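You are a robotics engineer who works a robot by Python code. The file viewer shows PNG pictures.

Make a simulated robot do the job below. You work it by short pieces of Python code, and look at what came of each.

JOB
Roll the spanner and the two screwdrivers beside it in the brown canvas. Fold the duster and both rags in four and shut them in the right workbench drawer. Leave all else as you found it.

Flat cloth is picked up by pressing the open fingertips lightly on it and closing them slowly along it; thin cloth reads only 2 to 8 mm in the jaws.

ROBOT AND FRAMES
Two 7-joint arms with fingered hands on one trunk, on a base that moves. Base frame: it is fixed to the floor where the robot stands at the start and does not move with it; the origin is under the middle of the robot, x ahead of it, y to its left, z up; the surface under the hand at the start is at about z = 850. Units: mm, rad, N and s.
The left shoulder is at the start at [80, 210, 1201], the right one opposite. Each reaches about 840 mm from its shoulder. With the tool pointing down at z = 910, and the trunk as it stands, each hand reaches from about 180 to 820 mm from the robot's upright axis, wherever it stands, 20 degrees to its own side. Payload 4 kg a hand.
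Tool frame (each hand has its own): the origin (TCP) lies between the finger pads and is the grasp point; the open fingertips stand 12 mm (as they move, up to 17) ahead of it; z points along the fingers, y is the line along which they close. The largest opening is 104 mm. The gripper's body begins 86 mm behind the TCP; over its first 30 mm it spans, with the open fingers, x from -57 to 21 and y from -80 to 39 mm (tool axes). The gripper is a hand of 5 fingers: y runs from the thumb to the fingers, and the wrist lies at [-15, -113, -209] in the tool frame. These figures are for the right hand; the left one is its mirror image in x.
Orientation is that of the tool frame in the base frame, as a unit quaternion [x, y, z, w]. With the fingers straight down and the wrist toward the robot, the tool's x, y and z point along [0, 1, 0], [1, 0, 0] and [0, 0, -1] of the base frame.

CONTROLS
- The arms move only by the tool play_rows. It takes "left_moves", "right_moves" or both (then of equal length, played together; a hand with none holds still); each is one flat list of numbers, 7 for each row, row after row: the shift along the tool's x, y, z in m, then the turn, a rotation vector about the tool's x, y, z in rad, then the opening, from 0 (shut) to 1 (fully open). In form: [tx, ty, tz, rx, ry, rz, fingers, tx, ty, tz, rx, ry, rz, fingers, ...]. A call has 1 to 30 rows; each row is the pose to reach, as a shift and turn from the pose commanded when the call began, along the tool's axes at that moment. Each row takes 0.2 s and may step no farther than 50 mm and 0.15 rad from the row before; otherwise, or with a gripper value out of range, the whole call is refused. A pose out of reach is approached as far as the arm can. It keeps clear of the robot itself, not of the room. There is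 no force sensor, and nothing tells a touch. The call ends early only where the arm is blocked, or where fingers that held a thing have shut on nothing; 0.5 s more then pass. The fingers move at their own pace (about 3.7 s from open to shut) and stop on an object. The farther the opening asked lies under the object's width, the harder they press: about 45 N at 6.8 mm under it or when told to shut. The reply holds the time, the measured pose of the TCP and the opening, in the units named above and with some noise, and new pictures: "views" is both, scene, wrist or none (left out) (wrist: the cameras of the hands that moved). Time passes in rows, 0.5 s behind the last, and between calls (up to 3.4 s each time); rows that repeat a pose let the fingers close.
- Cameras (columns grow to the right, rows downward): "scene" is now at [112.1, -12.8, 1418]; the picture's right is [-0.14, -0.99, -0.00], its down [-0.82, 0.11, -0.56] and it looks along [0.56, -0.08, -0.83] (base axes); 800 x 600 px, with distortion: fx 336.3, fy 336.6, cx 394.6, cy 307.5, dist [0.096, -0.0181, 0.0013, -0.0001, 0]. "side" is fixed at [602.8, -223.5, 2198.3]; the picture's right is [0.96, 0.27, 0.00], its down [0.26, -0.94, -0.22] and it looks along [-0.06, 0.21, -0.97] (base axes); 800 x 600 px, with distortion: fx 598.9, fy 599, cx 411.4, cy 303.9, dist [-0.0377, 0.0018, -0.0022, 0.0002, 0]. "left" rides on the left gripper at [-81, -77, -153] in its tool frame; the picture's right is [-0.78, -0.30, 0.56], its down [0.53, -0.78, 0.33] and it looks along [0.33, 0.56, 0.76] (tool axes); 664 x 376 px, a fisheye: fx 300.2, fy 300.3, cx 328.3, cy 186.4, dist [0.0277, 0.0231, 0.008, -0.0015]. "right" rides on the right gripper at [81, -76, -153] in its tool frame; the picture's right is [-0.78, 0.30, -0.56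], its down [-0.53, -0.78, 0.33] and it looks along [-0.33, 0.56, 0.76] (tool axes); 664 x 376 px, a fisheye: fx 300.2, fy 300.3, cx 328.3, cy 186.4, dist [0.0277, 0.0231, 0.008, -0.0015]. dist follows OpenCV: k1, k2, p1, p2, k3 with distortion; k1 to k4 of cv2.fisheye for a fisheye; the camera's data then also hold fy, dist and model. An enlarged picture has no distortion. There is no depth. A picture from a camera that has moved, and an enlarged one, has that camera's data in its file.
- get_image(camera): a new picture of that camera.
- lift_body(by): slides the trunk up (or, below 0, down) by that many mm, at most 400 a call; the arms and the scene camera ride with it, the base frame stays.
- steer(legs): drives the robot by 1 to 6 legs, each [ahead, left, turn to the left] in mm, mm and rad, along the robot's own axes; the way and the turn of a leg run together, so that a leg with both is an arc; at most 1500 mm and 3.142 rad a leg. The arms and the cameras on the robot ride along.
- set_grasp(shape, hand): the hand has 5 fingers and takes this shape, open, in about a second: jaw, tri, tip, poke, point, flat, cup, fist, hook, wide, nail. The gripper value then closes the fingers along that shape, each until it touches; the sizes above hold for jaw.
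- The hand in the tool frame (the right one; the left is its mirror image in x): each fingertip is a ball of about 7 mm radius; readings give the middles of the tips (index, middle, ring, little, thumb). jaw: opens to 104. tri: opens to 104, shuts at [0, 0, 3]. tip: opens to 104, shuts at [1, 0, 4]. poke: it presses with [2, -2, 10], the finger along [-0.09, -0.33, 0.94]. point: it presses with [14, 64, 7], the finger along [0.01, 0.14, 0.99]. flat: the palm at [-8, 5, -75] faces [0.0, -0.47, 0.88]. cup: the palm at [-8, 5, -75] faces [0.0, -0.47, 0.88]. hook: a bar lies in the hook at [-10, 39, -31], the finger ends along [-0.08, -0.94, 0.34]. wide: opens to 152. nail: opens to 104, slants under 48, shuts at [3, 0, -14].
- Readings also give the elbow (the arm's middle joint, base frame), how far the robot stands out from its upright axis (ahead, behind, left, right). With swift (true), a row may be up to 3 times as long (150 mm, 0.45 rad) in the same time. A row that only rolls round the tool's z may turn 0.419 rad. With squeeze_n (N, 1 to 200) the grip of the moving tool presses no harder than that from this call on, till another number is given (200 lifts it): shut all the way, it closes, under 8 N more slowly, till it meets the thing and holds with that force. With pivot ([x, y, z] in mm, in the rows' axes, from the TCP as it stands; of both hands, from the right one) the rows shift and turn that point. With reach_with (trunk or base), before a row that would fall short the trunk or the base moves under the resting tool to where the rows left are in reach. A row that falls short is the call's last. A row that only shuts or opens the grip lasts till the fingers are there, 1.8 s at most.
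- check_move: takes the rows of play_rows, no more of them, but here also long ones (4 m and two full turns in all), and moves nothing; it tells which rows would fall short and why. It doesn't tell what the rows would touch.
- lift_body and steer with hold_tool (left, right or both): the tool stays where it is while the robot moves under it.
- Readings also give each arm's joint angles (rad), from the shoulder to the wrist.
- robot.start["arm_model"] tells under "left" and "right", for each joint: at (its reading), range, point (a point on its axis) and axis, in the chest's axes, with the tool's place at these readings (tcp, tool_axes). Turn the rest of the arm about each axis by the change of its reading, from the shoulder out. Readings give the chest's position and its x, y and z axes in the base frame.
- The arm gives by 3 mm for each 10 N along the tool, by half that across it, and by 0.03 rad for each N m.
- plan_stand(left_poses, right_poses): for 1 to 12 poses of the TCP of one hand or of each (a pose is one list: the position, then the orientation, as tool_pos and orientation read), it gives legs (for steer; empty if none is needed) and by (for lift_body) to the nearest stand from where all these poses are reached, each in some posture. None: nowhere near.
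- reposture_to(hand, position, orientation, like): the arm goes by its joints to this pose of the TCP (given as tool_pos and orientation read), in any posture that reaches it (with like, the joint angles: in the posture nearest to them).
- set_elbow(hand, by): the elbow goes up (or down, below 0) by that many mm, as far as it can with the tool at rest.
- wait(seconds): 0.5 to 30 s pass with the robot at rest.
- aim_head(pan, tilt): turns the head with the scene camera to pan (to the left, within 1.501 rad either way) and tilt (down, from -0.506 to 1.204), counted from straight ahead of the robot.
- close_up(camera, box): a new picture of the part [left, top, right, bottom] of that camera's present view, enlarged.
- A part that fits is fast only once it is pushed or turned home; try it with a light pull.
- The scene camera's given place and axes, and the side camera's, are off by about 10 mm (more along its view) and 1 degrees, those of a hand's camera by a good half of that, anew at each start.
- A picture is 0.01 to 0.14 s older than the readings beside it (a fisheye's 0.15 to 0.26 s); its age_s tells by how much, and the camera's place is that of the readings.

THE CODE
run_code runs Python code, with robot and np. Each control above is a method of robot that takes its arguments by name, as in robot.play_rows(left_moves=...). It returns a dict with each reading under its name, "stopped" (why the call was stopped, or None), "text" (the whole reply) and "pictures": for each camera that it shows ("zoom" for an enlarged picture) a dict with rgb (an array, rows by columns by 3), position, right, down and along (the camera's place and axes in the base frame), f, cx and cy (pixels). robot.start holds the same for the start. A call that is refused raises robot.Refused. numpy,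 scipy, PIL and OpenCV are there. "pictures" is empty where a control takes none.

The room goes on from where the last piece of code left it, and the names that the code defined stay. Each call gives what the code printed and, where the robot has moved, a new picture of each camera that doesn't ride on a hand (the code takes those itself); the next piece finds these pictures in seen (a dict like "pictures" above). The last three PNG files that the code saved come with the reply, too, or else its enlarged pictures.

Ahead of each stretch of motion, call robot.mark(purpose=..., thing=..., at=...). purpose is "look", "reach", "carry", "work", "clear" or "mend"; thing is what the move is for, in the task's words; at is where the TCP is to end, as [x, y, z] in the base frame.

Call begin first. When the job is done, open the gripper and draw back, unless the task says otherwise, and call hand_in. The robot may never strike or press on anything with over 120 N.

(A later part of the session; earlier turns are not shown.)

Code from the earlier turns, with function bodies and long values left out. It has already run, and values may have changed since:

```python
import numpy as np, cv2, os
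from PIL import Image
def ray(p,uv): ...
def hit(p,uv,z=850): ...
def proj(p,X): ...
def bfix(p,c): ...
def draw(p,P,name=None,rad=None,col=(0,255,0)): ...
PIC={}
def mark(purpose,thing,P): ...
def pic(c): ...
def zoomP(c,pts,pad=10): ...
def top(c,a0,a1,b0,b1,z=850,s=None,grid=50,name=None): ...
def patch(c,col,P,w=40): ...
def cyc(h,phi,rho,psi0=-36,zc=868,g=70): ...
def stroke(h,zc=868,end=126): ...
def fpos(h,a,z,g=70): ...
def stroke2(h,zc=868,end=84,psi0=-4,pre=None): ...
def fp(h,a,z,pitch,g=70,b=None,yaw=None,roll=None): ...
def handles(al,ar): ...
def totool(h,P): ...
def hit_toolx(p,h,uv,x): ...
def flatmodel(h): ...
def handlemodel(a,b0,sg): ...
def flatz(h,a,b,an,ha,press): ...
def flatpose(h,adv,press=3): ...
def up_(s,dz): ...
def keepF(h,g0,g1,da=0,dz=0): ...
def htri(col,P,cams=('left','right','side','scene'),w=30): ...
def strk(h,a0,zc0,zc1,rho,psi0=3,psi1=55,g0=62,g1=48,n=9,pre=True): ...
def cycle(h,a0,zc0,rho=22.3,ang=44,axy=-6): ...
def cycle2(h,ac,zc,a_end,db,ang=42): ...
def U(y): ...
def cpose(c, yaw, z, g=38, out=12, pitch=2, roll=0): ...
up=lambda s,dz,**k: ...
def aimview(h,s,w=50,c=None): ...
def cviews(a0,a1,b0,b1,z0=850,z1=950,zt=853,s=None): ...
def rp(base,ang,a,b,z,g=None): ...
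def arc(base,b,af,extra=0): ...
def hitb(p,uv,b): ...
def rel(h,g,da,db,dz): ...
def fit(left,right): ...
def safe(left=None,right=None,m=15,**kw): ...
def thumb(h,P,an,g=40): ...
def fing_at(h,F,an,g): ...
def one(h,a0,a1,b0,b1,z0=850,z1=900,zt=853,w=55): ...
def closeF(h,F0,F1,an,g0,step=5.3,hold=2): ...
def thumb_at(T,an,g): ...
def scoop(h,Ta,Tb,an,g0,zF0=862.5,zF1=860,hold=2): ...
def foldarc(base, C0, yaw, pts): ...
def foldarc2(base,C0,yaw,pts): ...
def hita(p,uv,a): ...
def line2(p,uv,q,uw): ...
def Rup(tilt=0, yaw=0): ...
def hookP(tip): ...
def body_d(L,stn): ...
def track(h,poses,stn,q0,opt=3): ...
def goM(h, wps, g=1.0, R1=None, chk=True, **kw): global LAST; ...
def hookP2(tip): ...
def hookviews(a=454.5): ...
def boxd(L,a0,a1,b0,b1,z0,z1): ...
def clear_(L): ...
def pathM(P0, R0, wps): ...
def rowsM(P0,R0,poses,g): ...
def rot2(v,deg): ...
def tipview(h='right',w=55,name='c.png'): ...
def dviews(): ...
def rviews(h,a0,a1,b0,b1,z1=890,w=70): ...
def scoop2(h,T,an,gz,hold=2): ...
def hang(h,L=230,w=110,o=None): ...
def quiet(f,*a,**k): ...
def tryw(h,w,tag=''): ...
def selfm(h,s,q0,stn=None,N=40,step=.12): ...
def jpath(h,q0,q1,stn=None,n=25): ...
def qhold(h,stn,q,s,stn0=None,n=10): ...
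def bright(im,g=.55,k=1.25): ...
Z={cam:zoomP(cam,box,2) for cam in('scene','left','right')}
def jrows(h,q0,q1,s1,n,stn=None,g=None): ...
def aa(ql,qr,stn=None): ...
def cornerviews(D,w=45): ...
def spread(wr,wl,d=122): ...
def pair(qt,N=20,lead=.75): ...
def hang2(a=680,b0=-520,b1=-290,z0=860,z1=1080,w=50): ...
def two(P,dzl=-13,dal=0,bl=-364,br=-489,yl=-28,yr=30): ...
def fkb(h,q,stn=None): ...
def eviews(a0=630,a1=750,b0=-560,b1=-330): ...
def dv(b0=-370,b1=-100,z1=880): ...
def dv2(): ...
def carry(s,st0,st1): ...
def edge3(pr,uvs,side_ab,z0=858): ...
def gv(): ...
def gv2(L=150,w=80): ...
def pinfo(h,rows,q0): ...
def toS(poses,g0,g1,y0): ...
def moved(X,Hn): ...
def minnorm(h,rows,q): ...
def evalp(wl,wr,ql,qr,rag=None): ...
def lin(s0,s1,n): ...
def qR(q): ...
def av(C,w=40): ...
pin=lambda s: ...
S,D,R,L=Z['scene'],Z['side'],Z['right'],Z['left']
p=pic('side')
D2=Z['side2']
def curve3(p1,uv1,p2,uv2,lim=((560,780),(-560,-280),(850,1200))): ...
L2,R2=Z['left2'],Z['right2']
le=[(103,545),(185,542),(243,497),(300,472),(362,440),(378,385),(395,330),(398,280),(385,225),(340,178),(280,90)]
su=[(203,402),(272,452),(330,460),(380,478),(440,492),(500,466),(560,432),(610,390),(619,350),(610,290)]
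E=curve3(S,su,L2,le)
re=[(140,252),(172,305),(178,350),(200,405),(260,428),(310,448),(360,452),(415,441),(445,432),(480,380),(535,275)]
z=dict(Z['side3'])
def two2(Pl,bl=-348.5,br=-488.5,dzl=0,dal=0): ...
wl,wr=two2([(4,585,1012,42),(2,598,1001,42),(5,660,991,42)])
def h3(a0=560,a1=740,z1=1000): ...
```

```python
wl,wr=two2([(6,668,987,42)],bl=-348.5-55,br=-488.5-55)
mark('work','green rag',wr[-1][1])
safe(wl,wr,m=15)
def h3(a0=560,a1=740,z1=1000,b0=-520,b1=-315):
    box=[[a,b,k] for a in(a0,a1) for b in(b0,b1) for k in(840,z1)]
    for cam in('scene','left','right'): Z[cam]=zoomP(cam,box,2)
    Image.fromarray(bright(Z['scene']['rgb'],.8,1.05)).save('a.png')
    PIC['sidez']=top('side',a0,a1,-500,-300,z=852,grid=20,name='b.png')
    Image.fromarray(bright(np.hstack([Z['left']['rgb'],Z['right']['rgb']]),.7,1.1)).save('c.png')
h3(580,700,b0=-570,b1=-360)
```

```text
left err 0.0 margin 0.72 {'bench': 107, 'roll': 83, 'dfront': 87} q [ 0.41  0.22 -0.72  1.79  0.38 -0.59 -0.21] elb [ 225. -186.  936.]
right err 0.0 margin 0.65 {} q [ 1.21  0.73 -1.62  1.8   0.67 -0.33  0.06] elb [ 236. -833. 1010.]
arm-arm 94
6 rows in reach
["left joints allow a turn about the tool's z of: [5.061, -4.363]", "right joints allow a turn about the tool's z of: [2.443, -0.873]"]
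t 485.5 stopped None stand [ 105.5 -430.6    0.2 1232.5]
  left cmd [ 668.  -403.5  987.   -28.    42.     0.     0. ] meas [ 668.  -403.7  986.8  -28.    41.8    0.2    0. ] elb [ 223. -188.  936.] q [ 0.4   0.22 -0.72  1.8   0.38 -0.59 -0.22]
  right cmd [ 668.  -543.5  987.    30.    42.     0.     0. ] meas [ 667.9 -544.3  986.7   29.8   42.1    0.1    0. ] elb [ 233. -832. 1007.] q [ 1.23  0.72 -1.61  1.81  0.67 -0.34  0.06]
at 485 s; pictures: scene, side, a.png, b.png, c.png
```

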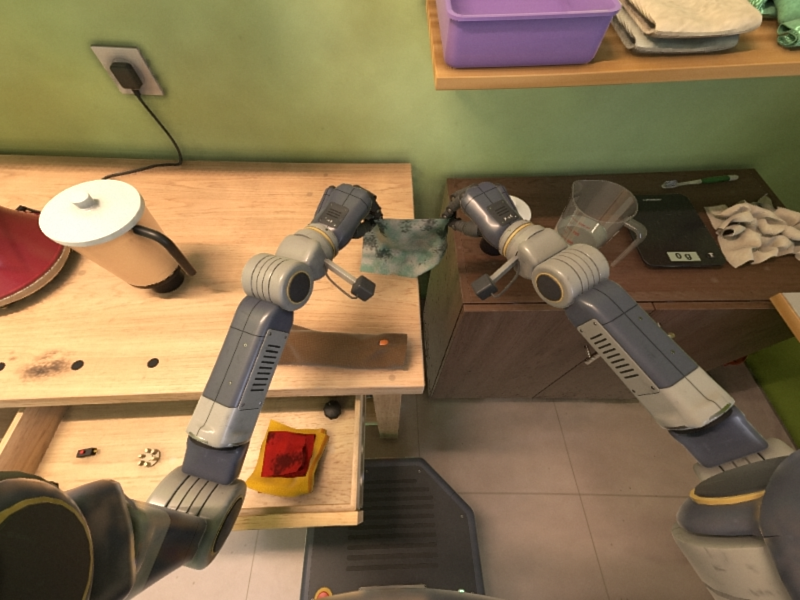

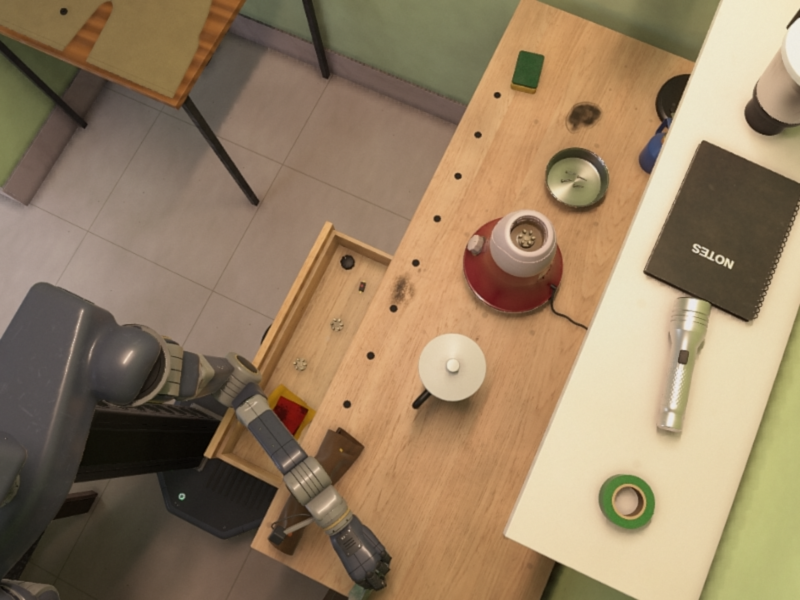

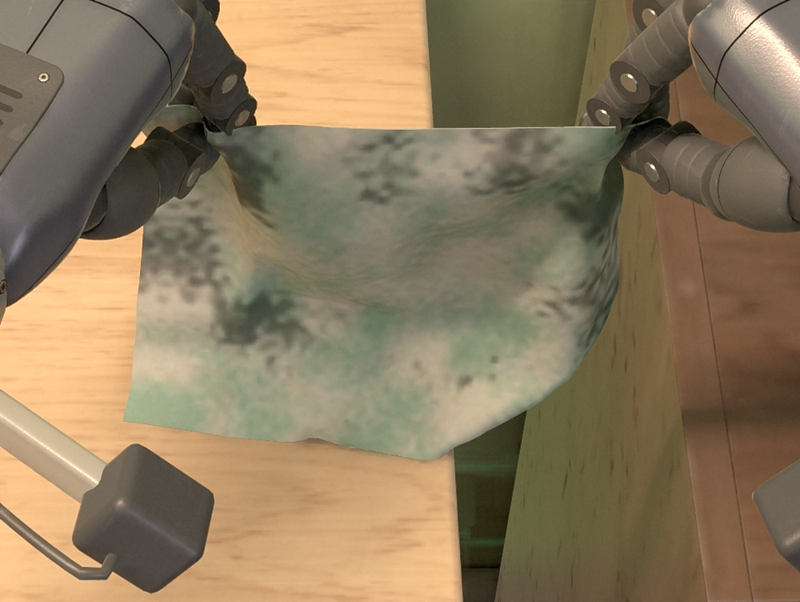

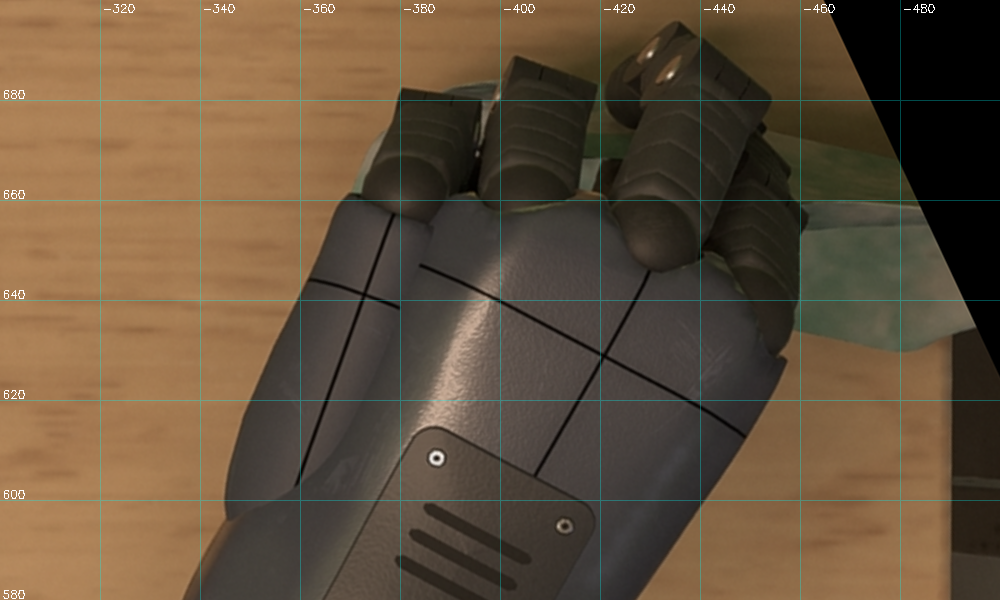

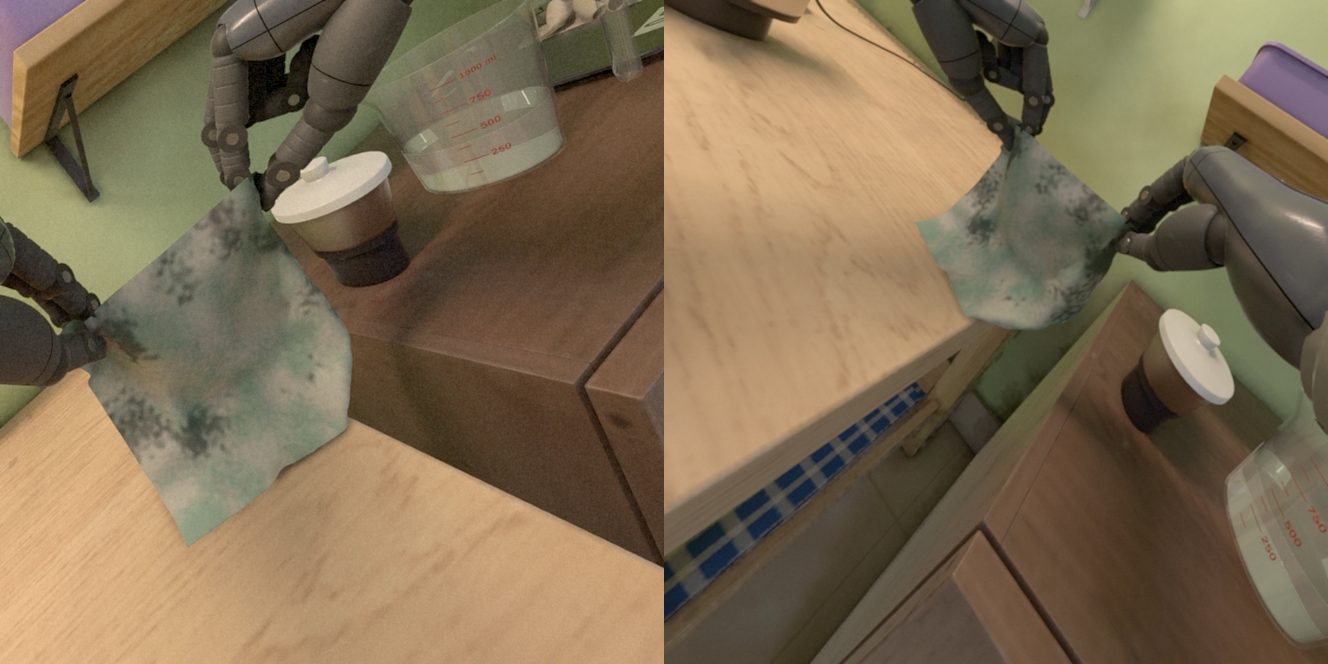

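```python
z=zoomP('right',[[a,b,k] for a in(620,700) for b in(-570,-470) for k in(810,900)],2);Image.fromarray(bright(z['rgb'],.55,1.2)).save('a.png');Z['r2']=z
p=pic('right');Image.fromarray(bright(p['rgb'],.55,1.2)).resize((1328,752)).save('b.png')
R=Z['right']
for u in [(20,590),(250,395),(130,480)]:
    print(u,[hit(R,[u],zz)[0].round().tolist() for zz in (690,500,300,200)])
z=zoomP('right',[hit(R,[u],300)[0] for u in [(0,600),(260,385),(0,540),(260,420)]],12);Image.fromarray(bright(z['rgb'],.5,1.3)).save('c.png');Z['r3']=z
print(p['position'])
```

```text
(20, 590) [[540.0, -486.0, 690.0], [565.0, -449.0, 500.0], [591.0, -410.0, 300.0], [604.0, -390.0, 200.0]]
(250, 395) [[654.0, -476.0, 690.0], [741.0, -433.0, 500.0], [832.0, -388.0, 300.0], [877.0, -366.0, 200.0]]
(130, 480) [[580.0, -472.0, 690.0], [626.0, -428.0, 500.0], [675.0, -381.0, 300.0], [699.0, -358.0, 200.0]]
[ 493.97 -554.49 1043.06]
at 485 s; pictures: a.png, b.png, c.png
```

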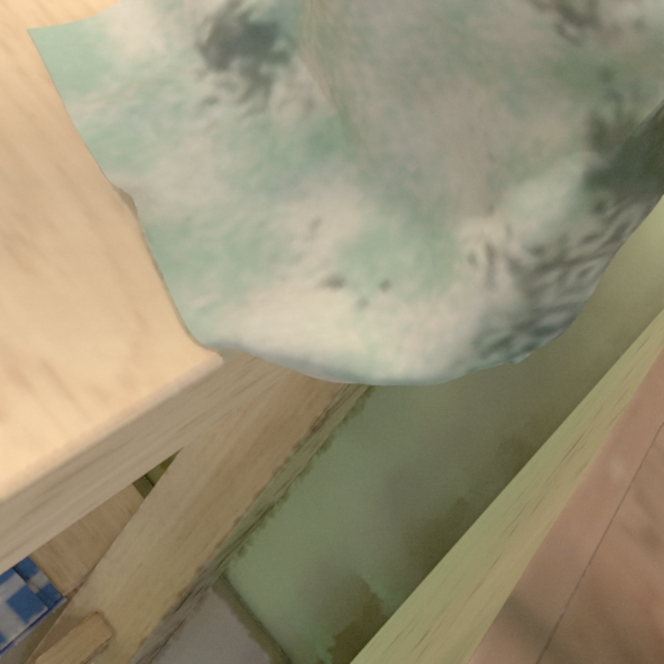

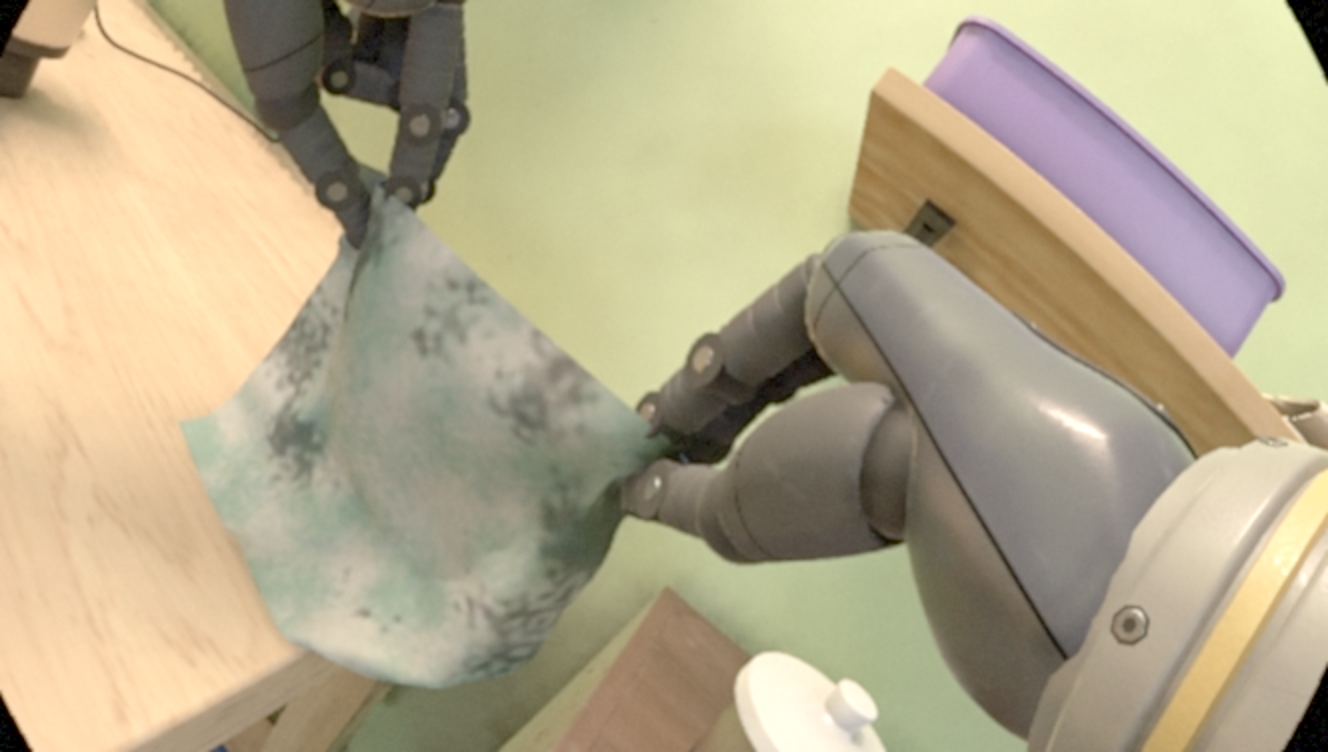

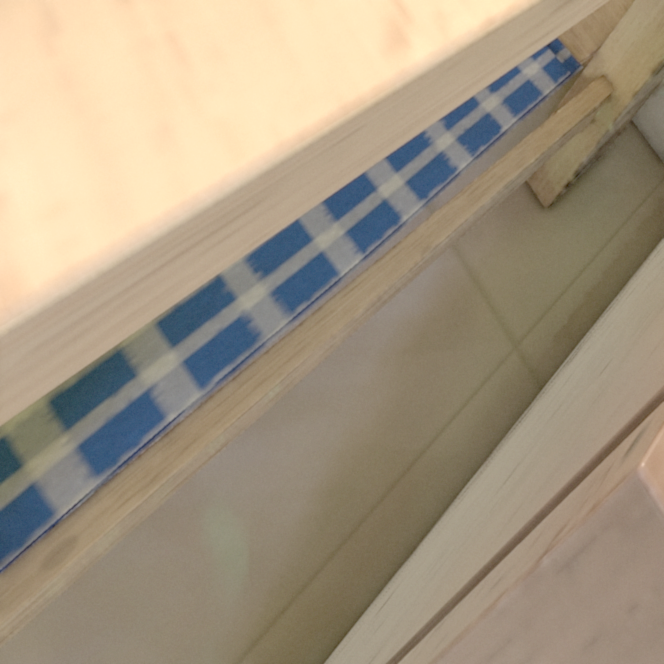

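```python
wl,wr=two2([(6,718,938,42)],bl=-348.5-52,br=-488.5-52)
mark('work','green rag',wr[-1][1])
safe(wl,wr,m=15)
h3(600,740,z1=950,b0=-570,b1=-360)
```

```text
left err 0.0 margin 0.81 {'bench': 78, 'roll': 47, 'dfront': 90} q [ 0.4   0.34 -0.76  1.5   0.55 -0.39 -0.32] elb [ 256. -173.  945.]
right err 0.0 margin 0.68 {'cup': 75, 'roll': 114} q [ 1.02  0.78 -1.59  1.51  0.74 -0.13  0.05] elb [ 279. -830. 1021.]
arm-arm 94
6 rows in reach
["left joints allow a turn about the tool's z of: [4.712, -4.189]", "right joints allow a turn about the tool's z of: [4.538, -5.061]"]
t 487.1 stopped None stand [ 106.  -430.6    0.2 1232.7]
  left cmd [ 718.  -400.5  938.   -28.    42.     0.     0. ] meas [ 718.5 -400.9  938.   -28.    41.9    0.2    0. ] elb [ 255. -171.  946.] q [ 0.42  0.34 -0.79  1.51  0.52 -0.39 -0.28]
  right cmd [ 718.  -540.5  938.    30.    42.     0.     0. ] meas [ 717.8 -541.1  938.2   29.7   42.1    0.3    0. ] elb [ 276. -829. 1019.] q [ 1.03  0.78 -1.59  1.52  0.73 -0.14  0.04]
at 487 s; pictures: scene, side, a.png, b.png, c.png
```

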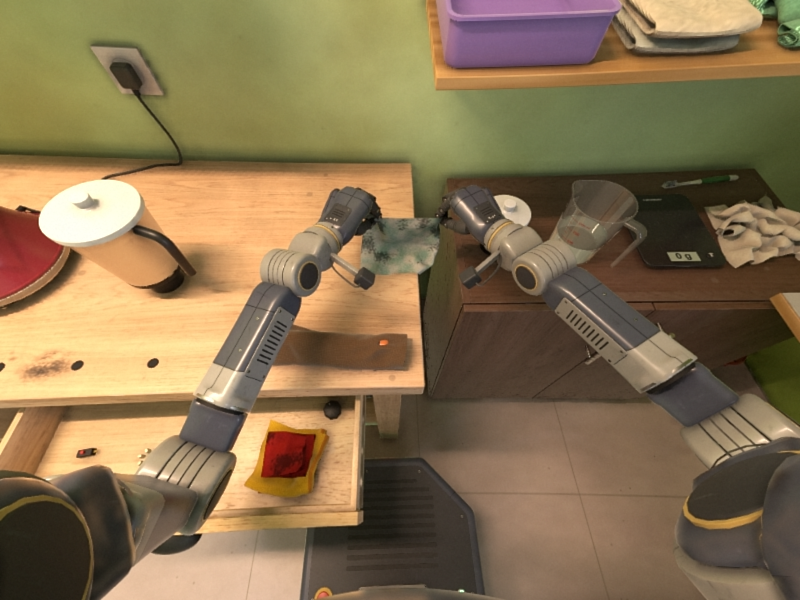

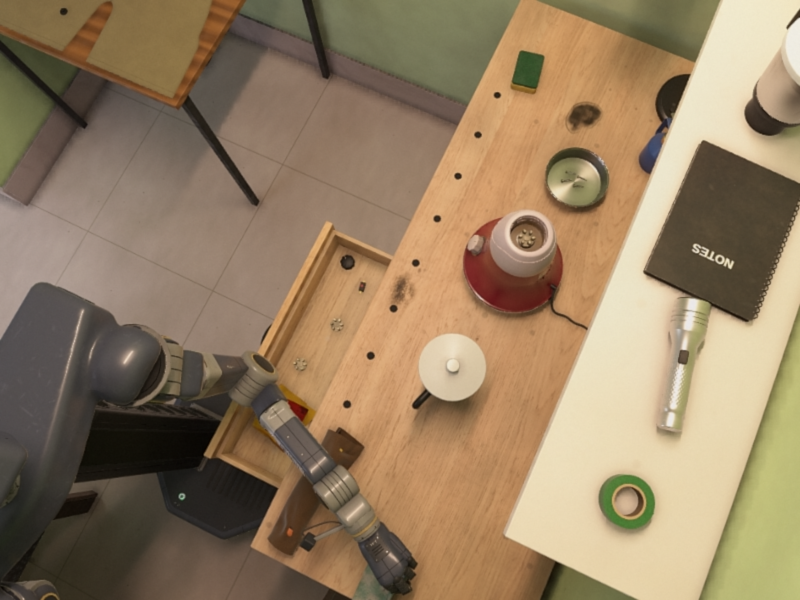

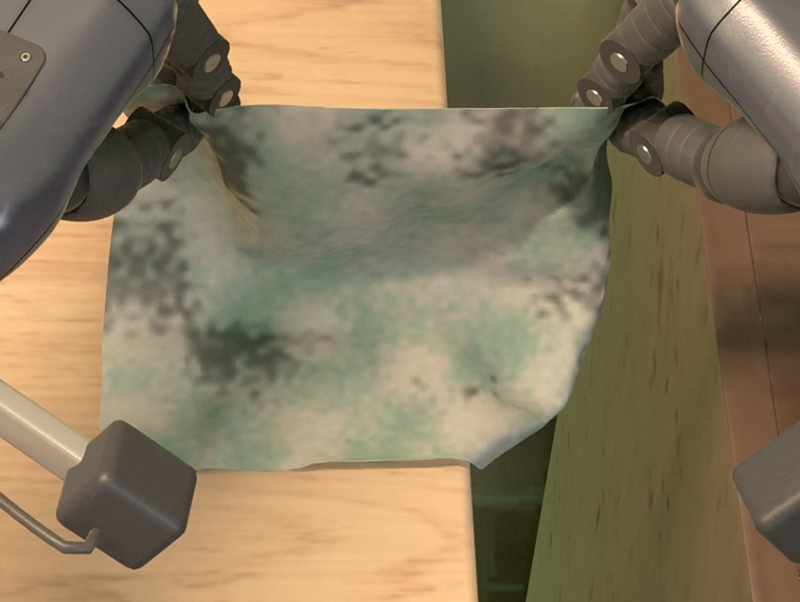

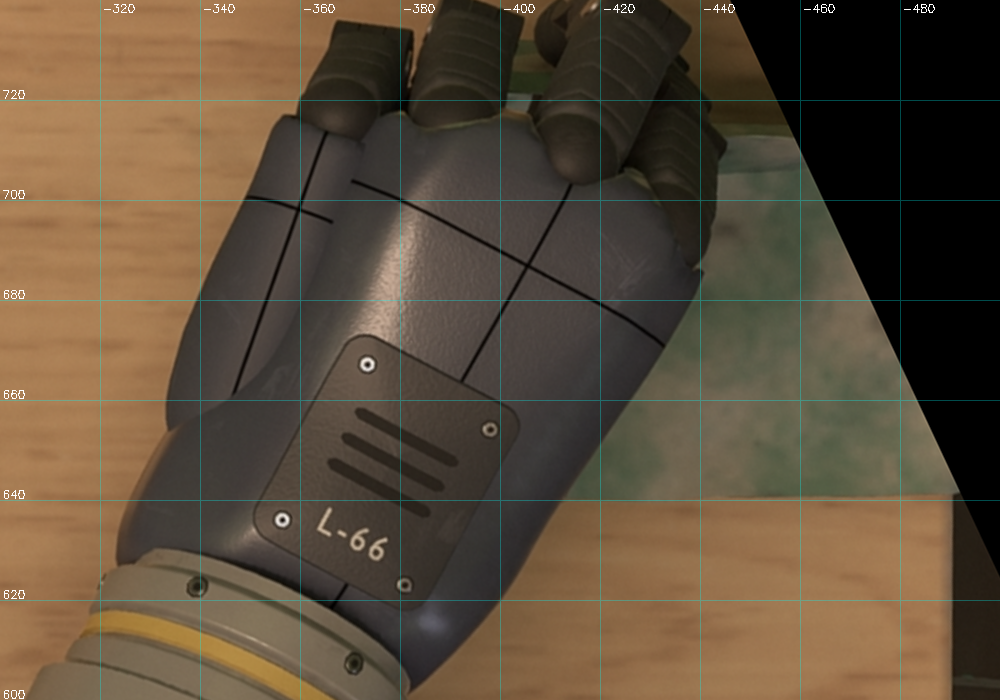

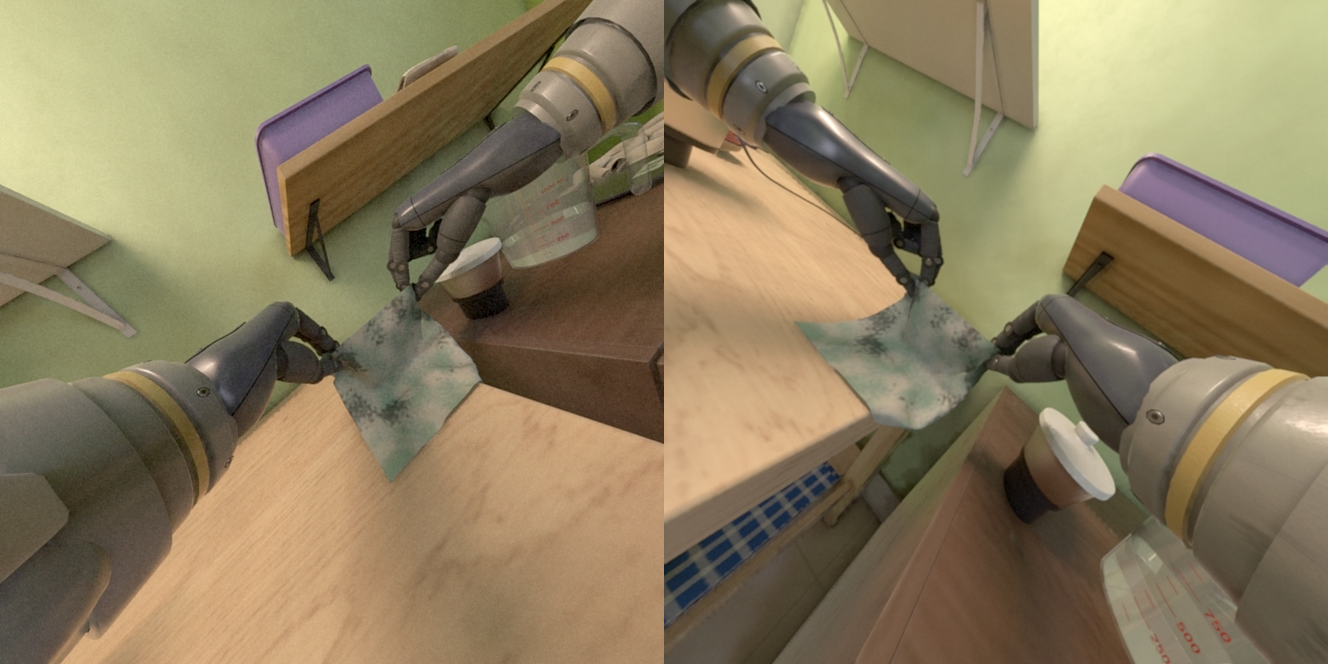

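```python
z=zoomP('right',[[a,b,k] for a in(635,710) for b in(-560,-480) for k in(805,880)],2);Image.fromarray(bright(z['rgb'],.55,1.2)).save('a.png');Z['r2']=z
z=zoomP('scene',[[a,b,k] for a in(635,710) for b in(-560,-480) for k in(820,880)],2);Image.fromarray(bright(z['rgb'],.55,1.2)).save('b.png');Z['s2']=z
z=zoomP('left',[[a,b,k] for a in(635,710) for b in(-560,-480) for k in(820,880)],2);Image.fromarray(bright(z['rgb'],.55,1.2)).save('c.png');Z['l2']=z
print(Z['r2']['position'],Z['l2']['position'],Z['s2']['position'])
```

```text
[ 543.8  -551.45  994.56] [ 533.61 -395.26 1001.75] [ 222.24 -429.98 1439.41]
at 487 s; pictures: a.png, b.png, c.png
```

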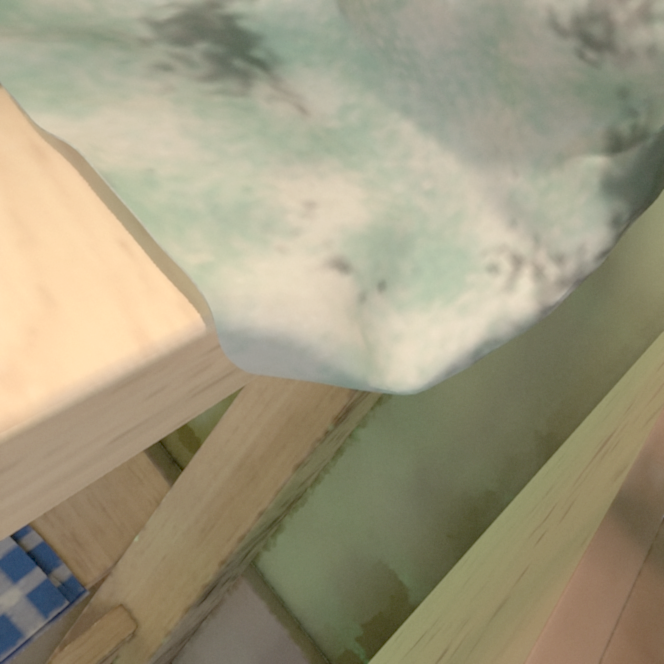

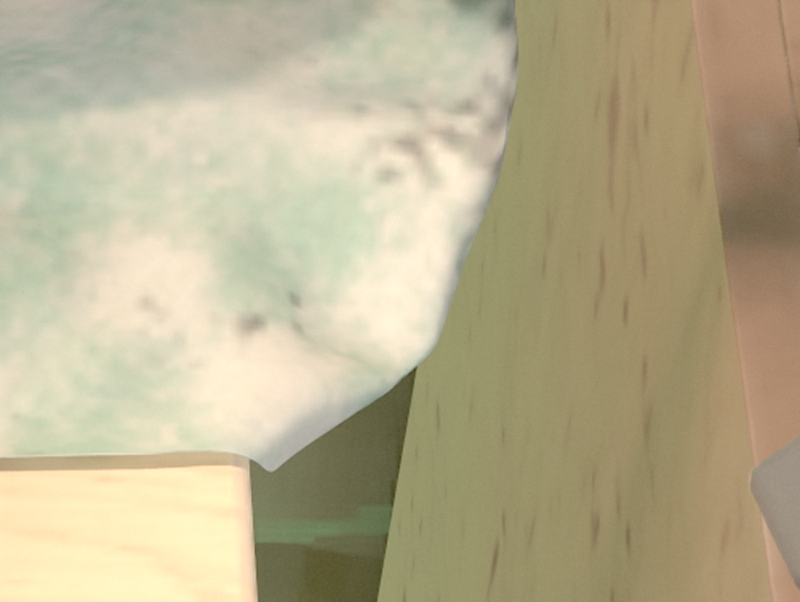

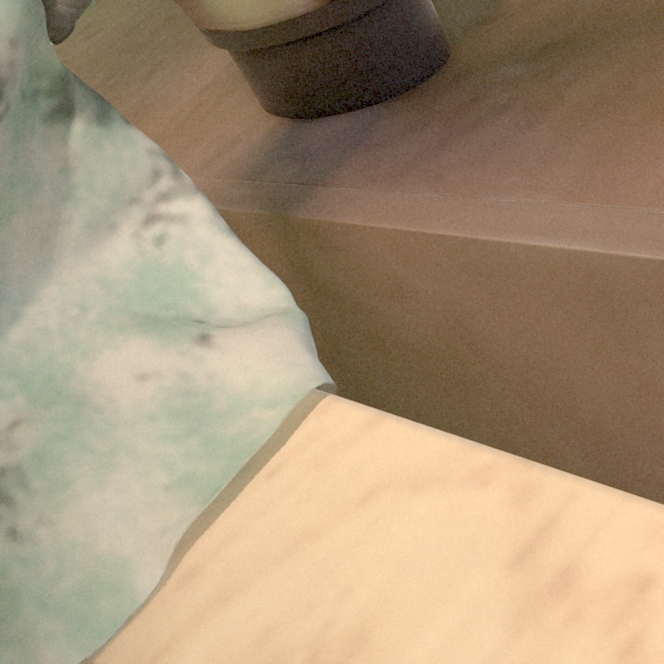

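```python
wl=[(3,[735,-397,916,-28,42,0,0]),(6,[742,-360,912,-28,42,0,0])]
wr=[(3,[735,-537,916,30,42,0,0]),(6,[742,-500,912,30,42,0,0])]
mark('work','green rag',wr[-1][1])
safe(wl,wr,m=12)
def h4(a0=620,a1=770,z1=920,b0=-540,b1=-320):
    box=[[a,b,k] for a in(a0,a1) for b in(b0,b1) for k in(840,z1)]
    Z['scene']=zoomP('scene',box,2);Image.fromarray(bright(Z['scene']['rgb'],.8,1.05)).save('a.png')
    PIC['sidez']=top('side',a0,a1,-500,-300,z=852,grid=20,name='b.png')
    Z['right']=zoomP('right',[[a,b,k] for a in(a0+20,a1-20) for b in(-530,-430) for k in(830,890)],2)
    Z['left']=zoomP('left',[[a,b,k] for a in(a0+20,a1-20) for b in(-520,-330) for k in(850,890)],2)
    Image.fromarray(bright(np.hstack([Z['left']['rgb'],Z['right']['rgb']]),.7,1.1)).save('c.png')
h4()
```

```text
left err 0.0 margin 1.1 {'jar': 111, 'bench': 70, 'roll': 35, 'dfront': 103, 'dside': 109} q [ 0.63  0.46 -1.02  1.37  0.91 -0.28 -0.53] elb [ 273. -132.  959.]
right err 0.0 margin 0.87 {'cup': 60, 'cab': 101, 'bench': 100, 'roll': 75} q [ 0.8   0.68 -1.42  1.35  0.67 -0.11  0.01] elb [ 302. -787.  999.]
arm-arm 94
9 rows in reach
["left joints allow a turn about the tool's z of: [0.0, -4.014]", "right joints allow a turn about the tool's z of: [4.189, -5.236]"]
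t 489.4 stopped None stand [ 106.1 -430.2    0.2 1232.7]
  left cmd [ 742. -360.  912.  -28.   42.    0.    0.] meas [ 742.4 -359.9  911.7  -28.    41.9    0.2    0. ] elb [ 270. -134.  959.] q [ 0.63  0.46 -1.01  1.37  0.89 -0.28 -0.52]
  right cmd [ 742. -500.  912.   30.   42.    0.    0.] meas [ 742.4 -500.1  911.9   29.8   42.1    0.1    0. ] elb [ 299. -786.  997.] q [ 0.81  0.68 -1.42  1.37  0.65 -0.12  0.02]
at 489 s; pictures: scene, side, a.png, b.png, c.png
```

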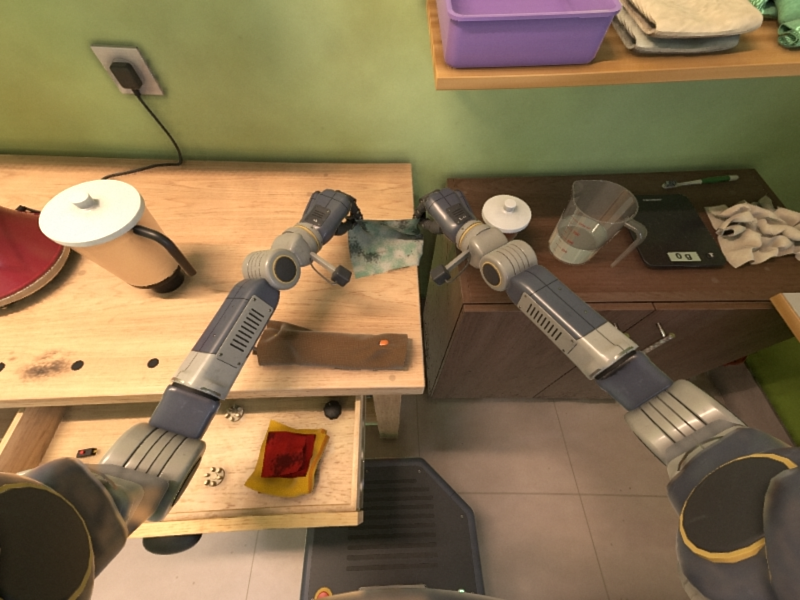

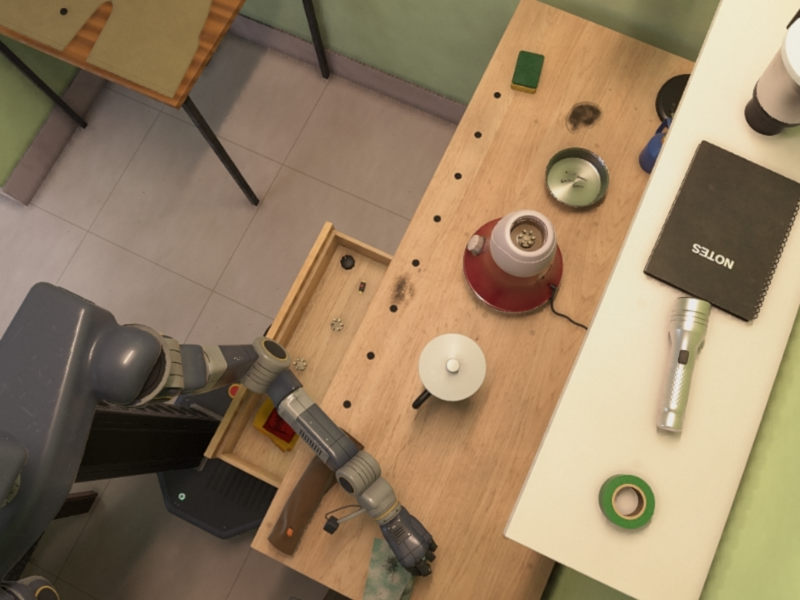

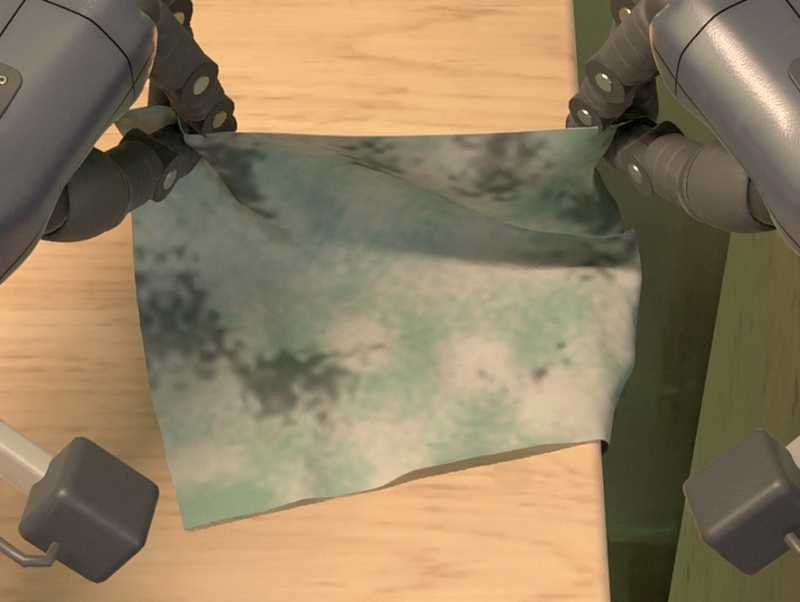

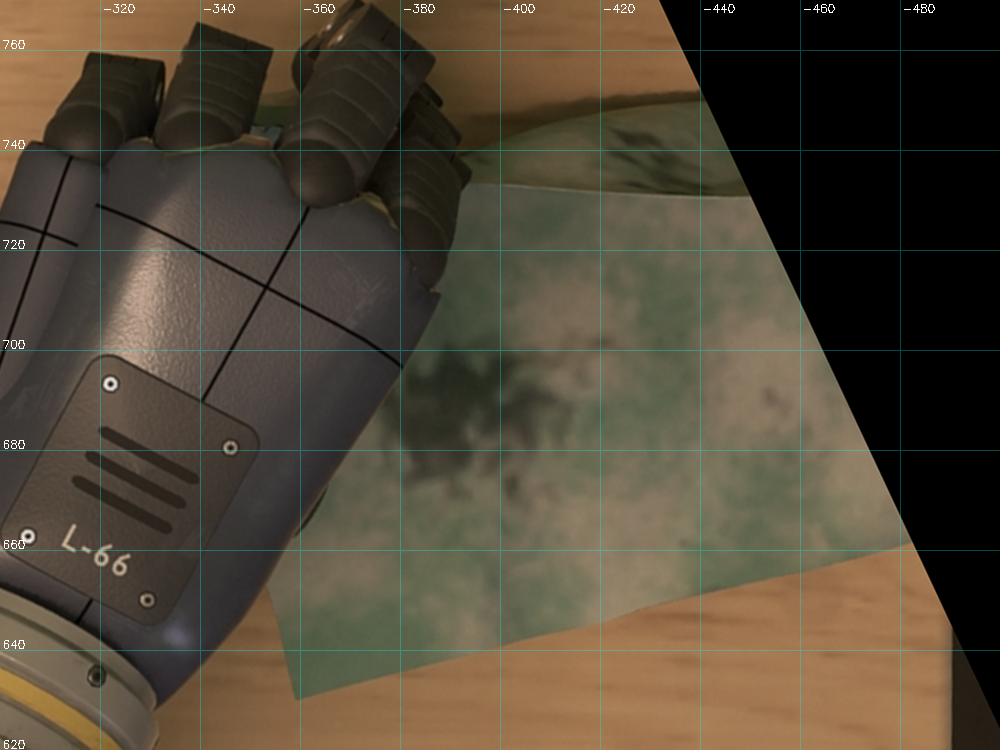

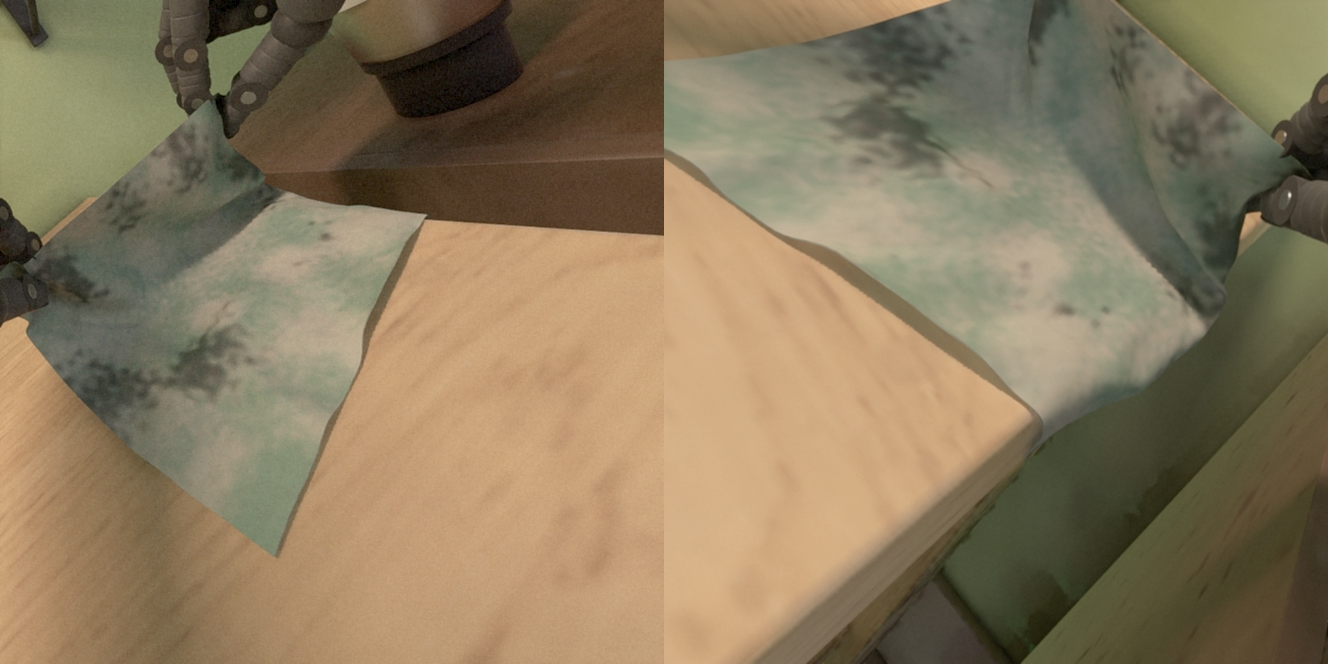

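```python
wl,wr=two2([(6,778,911,42)],bl=-345,br=-485)
mark('work','green rag',wr[-1][1])
safe(wl,wr,m=12)
h4(640,800)
```

```text
left err 0.0 margin 1.18 {'jar': 82, 'bench': 74, 'roll': 37, 'dside': 110} q [ 0.62  0.63 -1.11  1.21  1.17 -0.19 -0.62] elb [ 312. -105.  985.]
right err 0.0 margin 1.09 {'cup': 72, 'cab': 119, 'bench': 91, 'roll': 76} q [ 0.62  0.76 -1.34  1.19  0.69 -0.07  0.05] elb [ 339. -773. 1013.]
arm-arm 94
6 rows in reach
["left joints allow a turn about the tool's z of: [0.0, 0.0]", "right joints allow a turn about the tool's z of: [0.0, -5.236]"]
t 491.0 stopped None stand [ 106.5 -430.     0.2 1232.7]
  left cmd [ 778. -345.  911.  -28.   42.    0.    0.] meas [ 778.4 -344.9  910.7  -28.    41.9    0.2    0. ] elb [ 308. -108.  984.] q [ 0.61  0.63 -1.1   1.22  1.15 -0.2  -0.62]
  right cmd [ 778. -485.  911.   30.   42.    0.    0.] meas [ 778.  -485.7  911.2   29.8   42.1    0.1    0. ] elb [ 335. -772. 1010.] q [ 0.63  0.75 -1.33  1.21  0.68 -0.08  0.05]
at 491 s; pictures: scene, side, a.png, b.png, c.png
```

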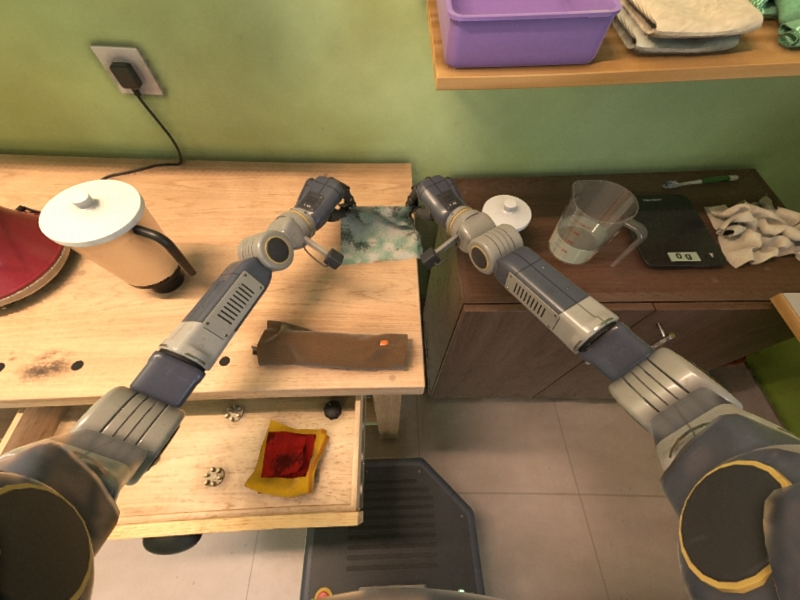

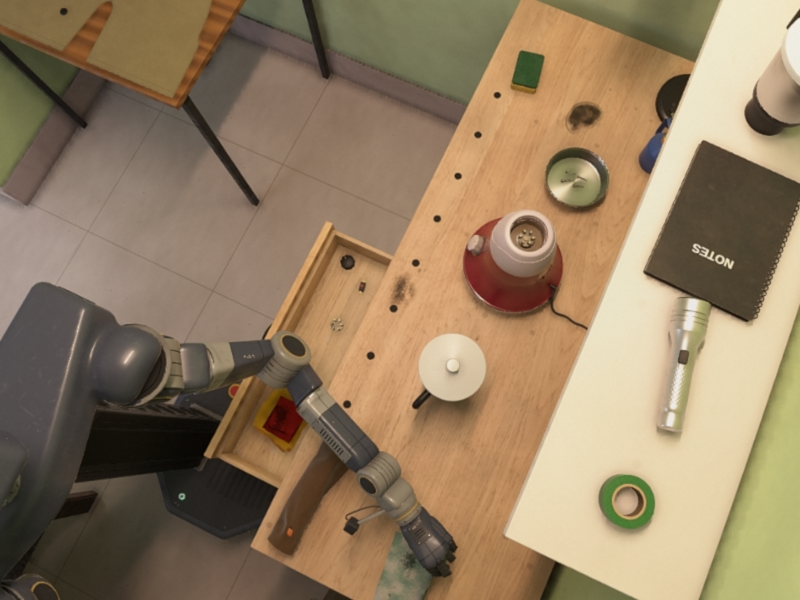

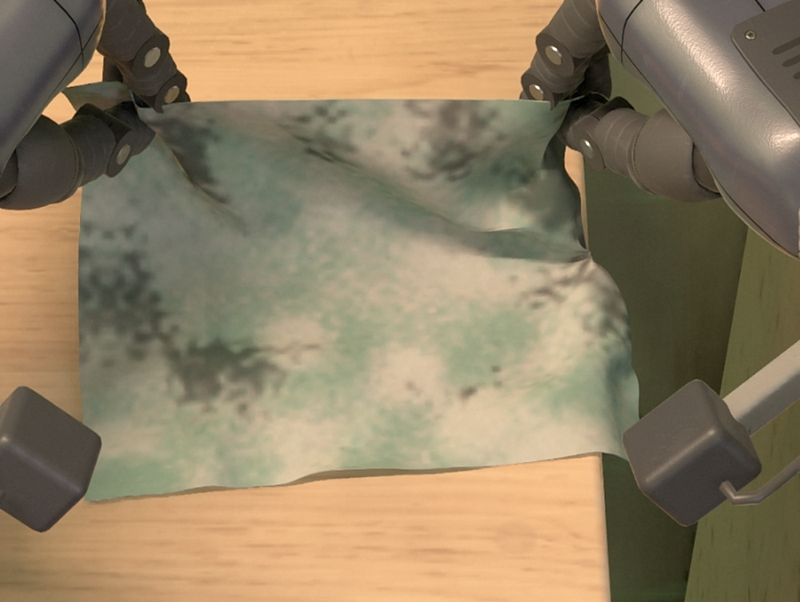

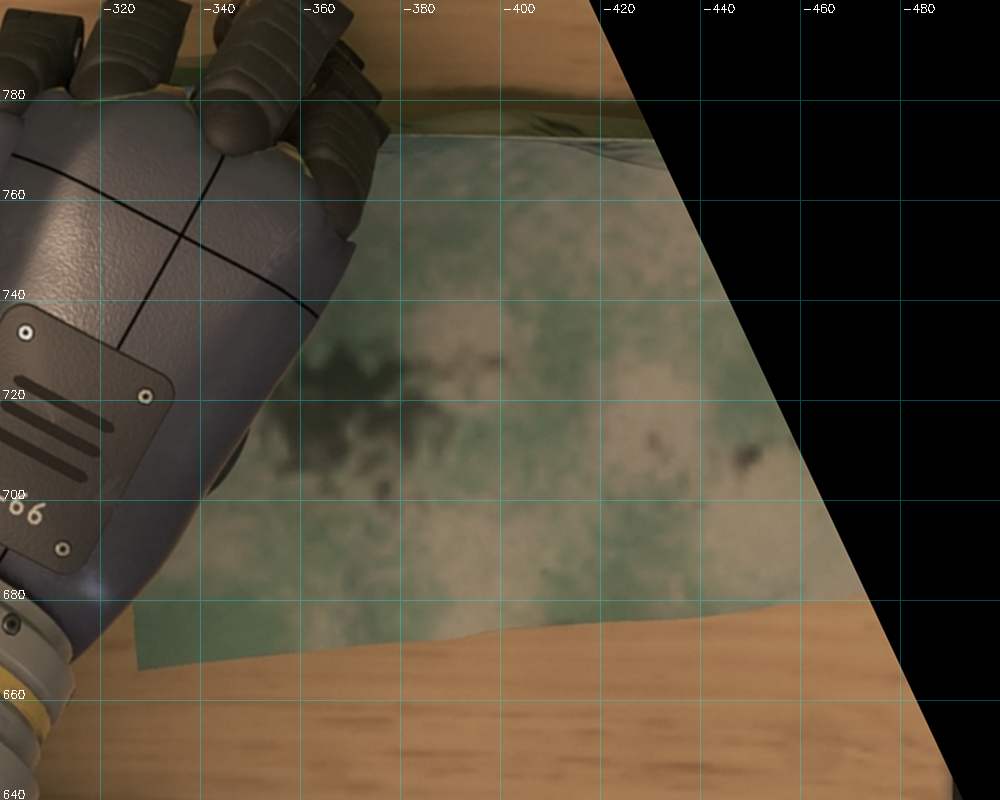

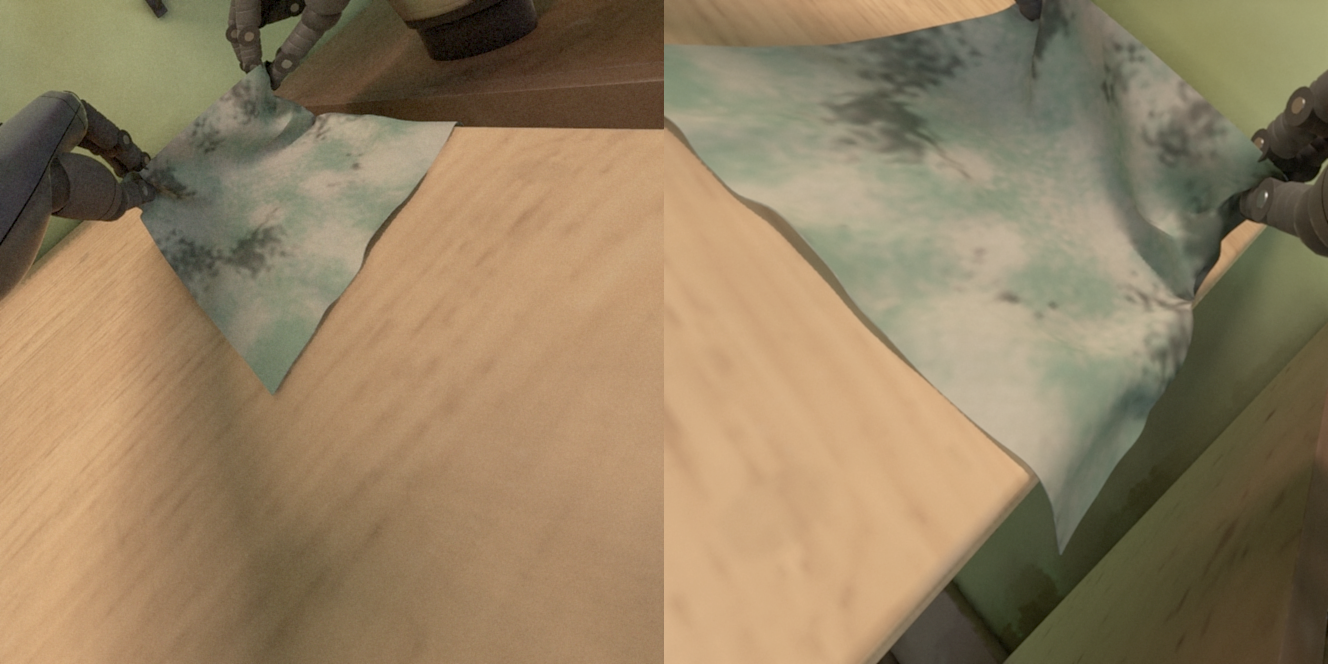

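```python
wl=[(3,[752,-345,910,-28,41,0,0]),(3,[728,-345,897,-28,38,0,0]),(3,[712,-345,881,-28,35,0,0])]
wr=[(3,[759,-484.5,910,30,41,0,0]),(3,[740,-484,897,30,38,0,0]),(3,[726,-484,881,30,35,0,0])]
mark('work','green rag',wr[-1][1])
safe(wl,wr,m=8)
h4(640,800)
```

```text
left err 0.0 margin 1.13 {'jar': 86, 'bench': 57, 'roll': 31, 'dfront': 103, 'dside': 81} q [ 0.72  0.37 -1.03  1.44  0.78 -0.42 -0.49] elb [ 247. -140.  949.]
right err 0.0 margin 1.13 {'cup': 74, 'cab': 110, 'bench': 70, 'roll': 54} q [ 0.74  0.6  -1.34  1.36  0.57 -0.27  0.01] elb [ 295. -764.  983.]
arm-arm 91
9 rows in reach
["left joints allow a turn about the tool's z of: [3.316, -3.84]", "right joints allow a turn about the tool's z of: [3.491, -5.236]"]
t 493.3 stopped None stand [ 105.9 -430.     0.2 1232.7]
  left cmd [ 712. -345.  881.  -28.   35.    0.    0.] meas [ 711.7 -345.2  880.8  -27.6   35.3   -0.1    0. ] elb [ 243. -143.  949.] q [ 0.72  0.36 -1.02  1.44  0.78 -0.42 -0.5 ]
  right cmd [ 726. -484.  881.   30.   35.    0.    0.] meas [ 725.5 -484.1  880.8   30.3   35.1   -0.3    0. ] elb [ 292. -764.  981.] q [ 0.74  0.59 -1.33  1.38  0.56 -0.28  0.  ]
at 493 s; pictures: scene, side, a.png, b.png, c.png
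```

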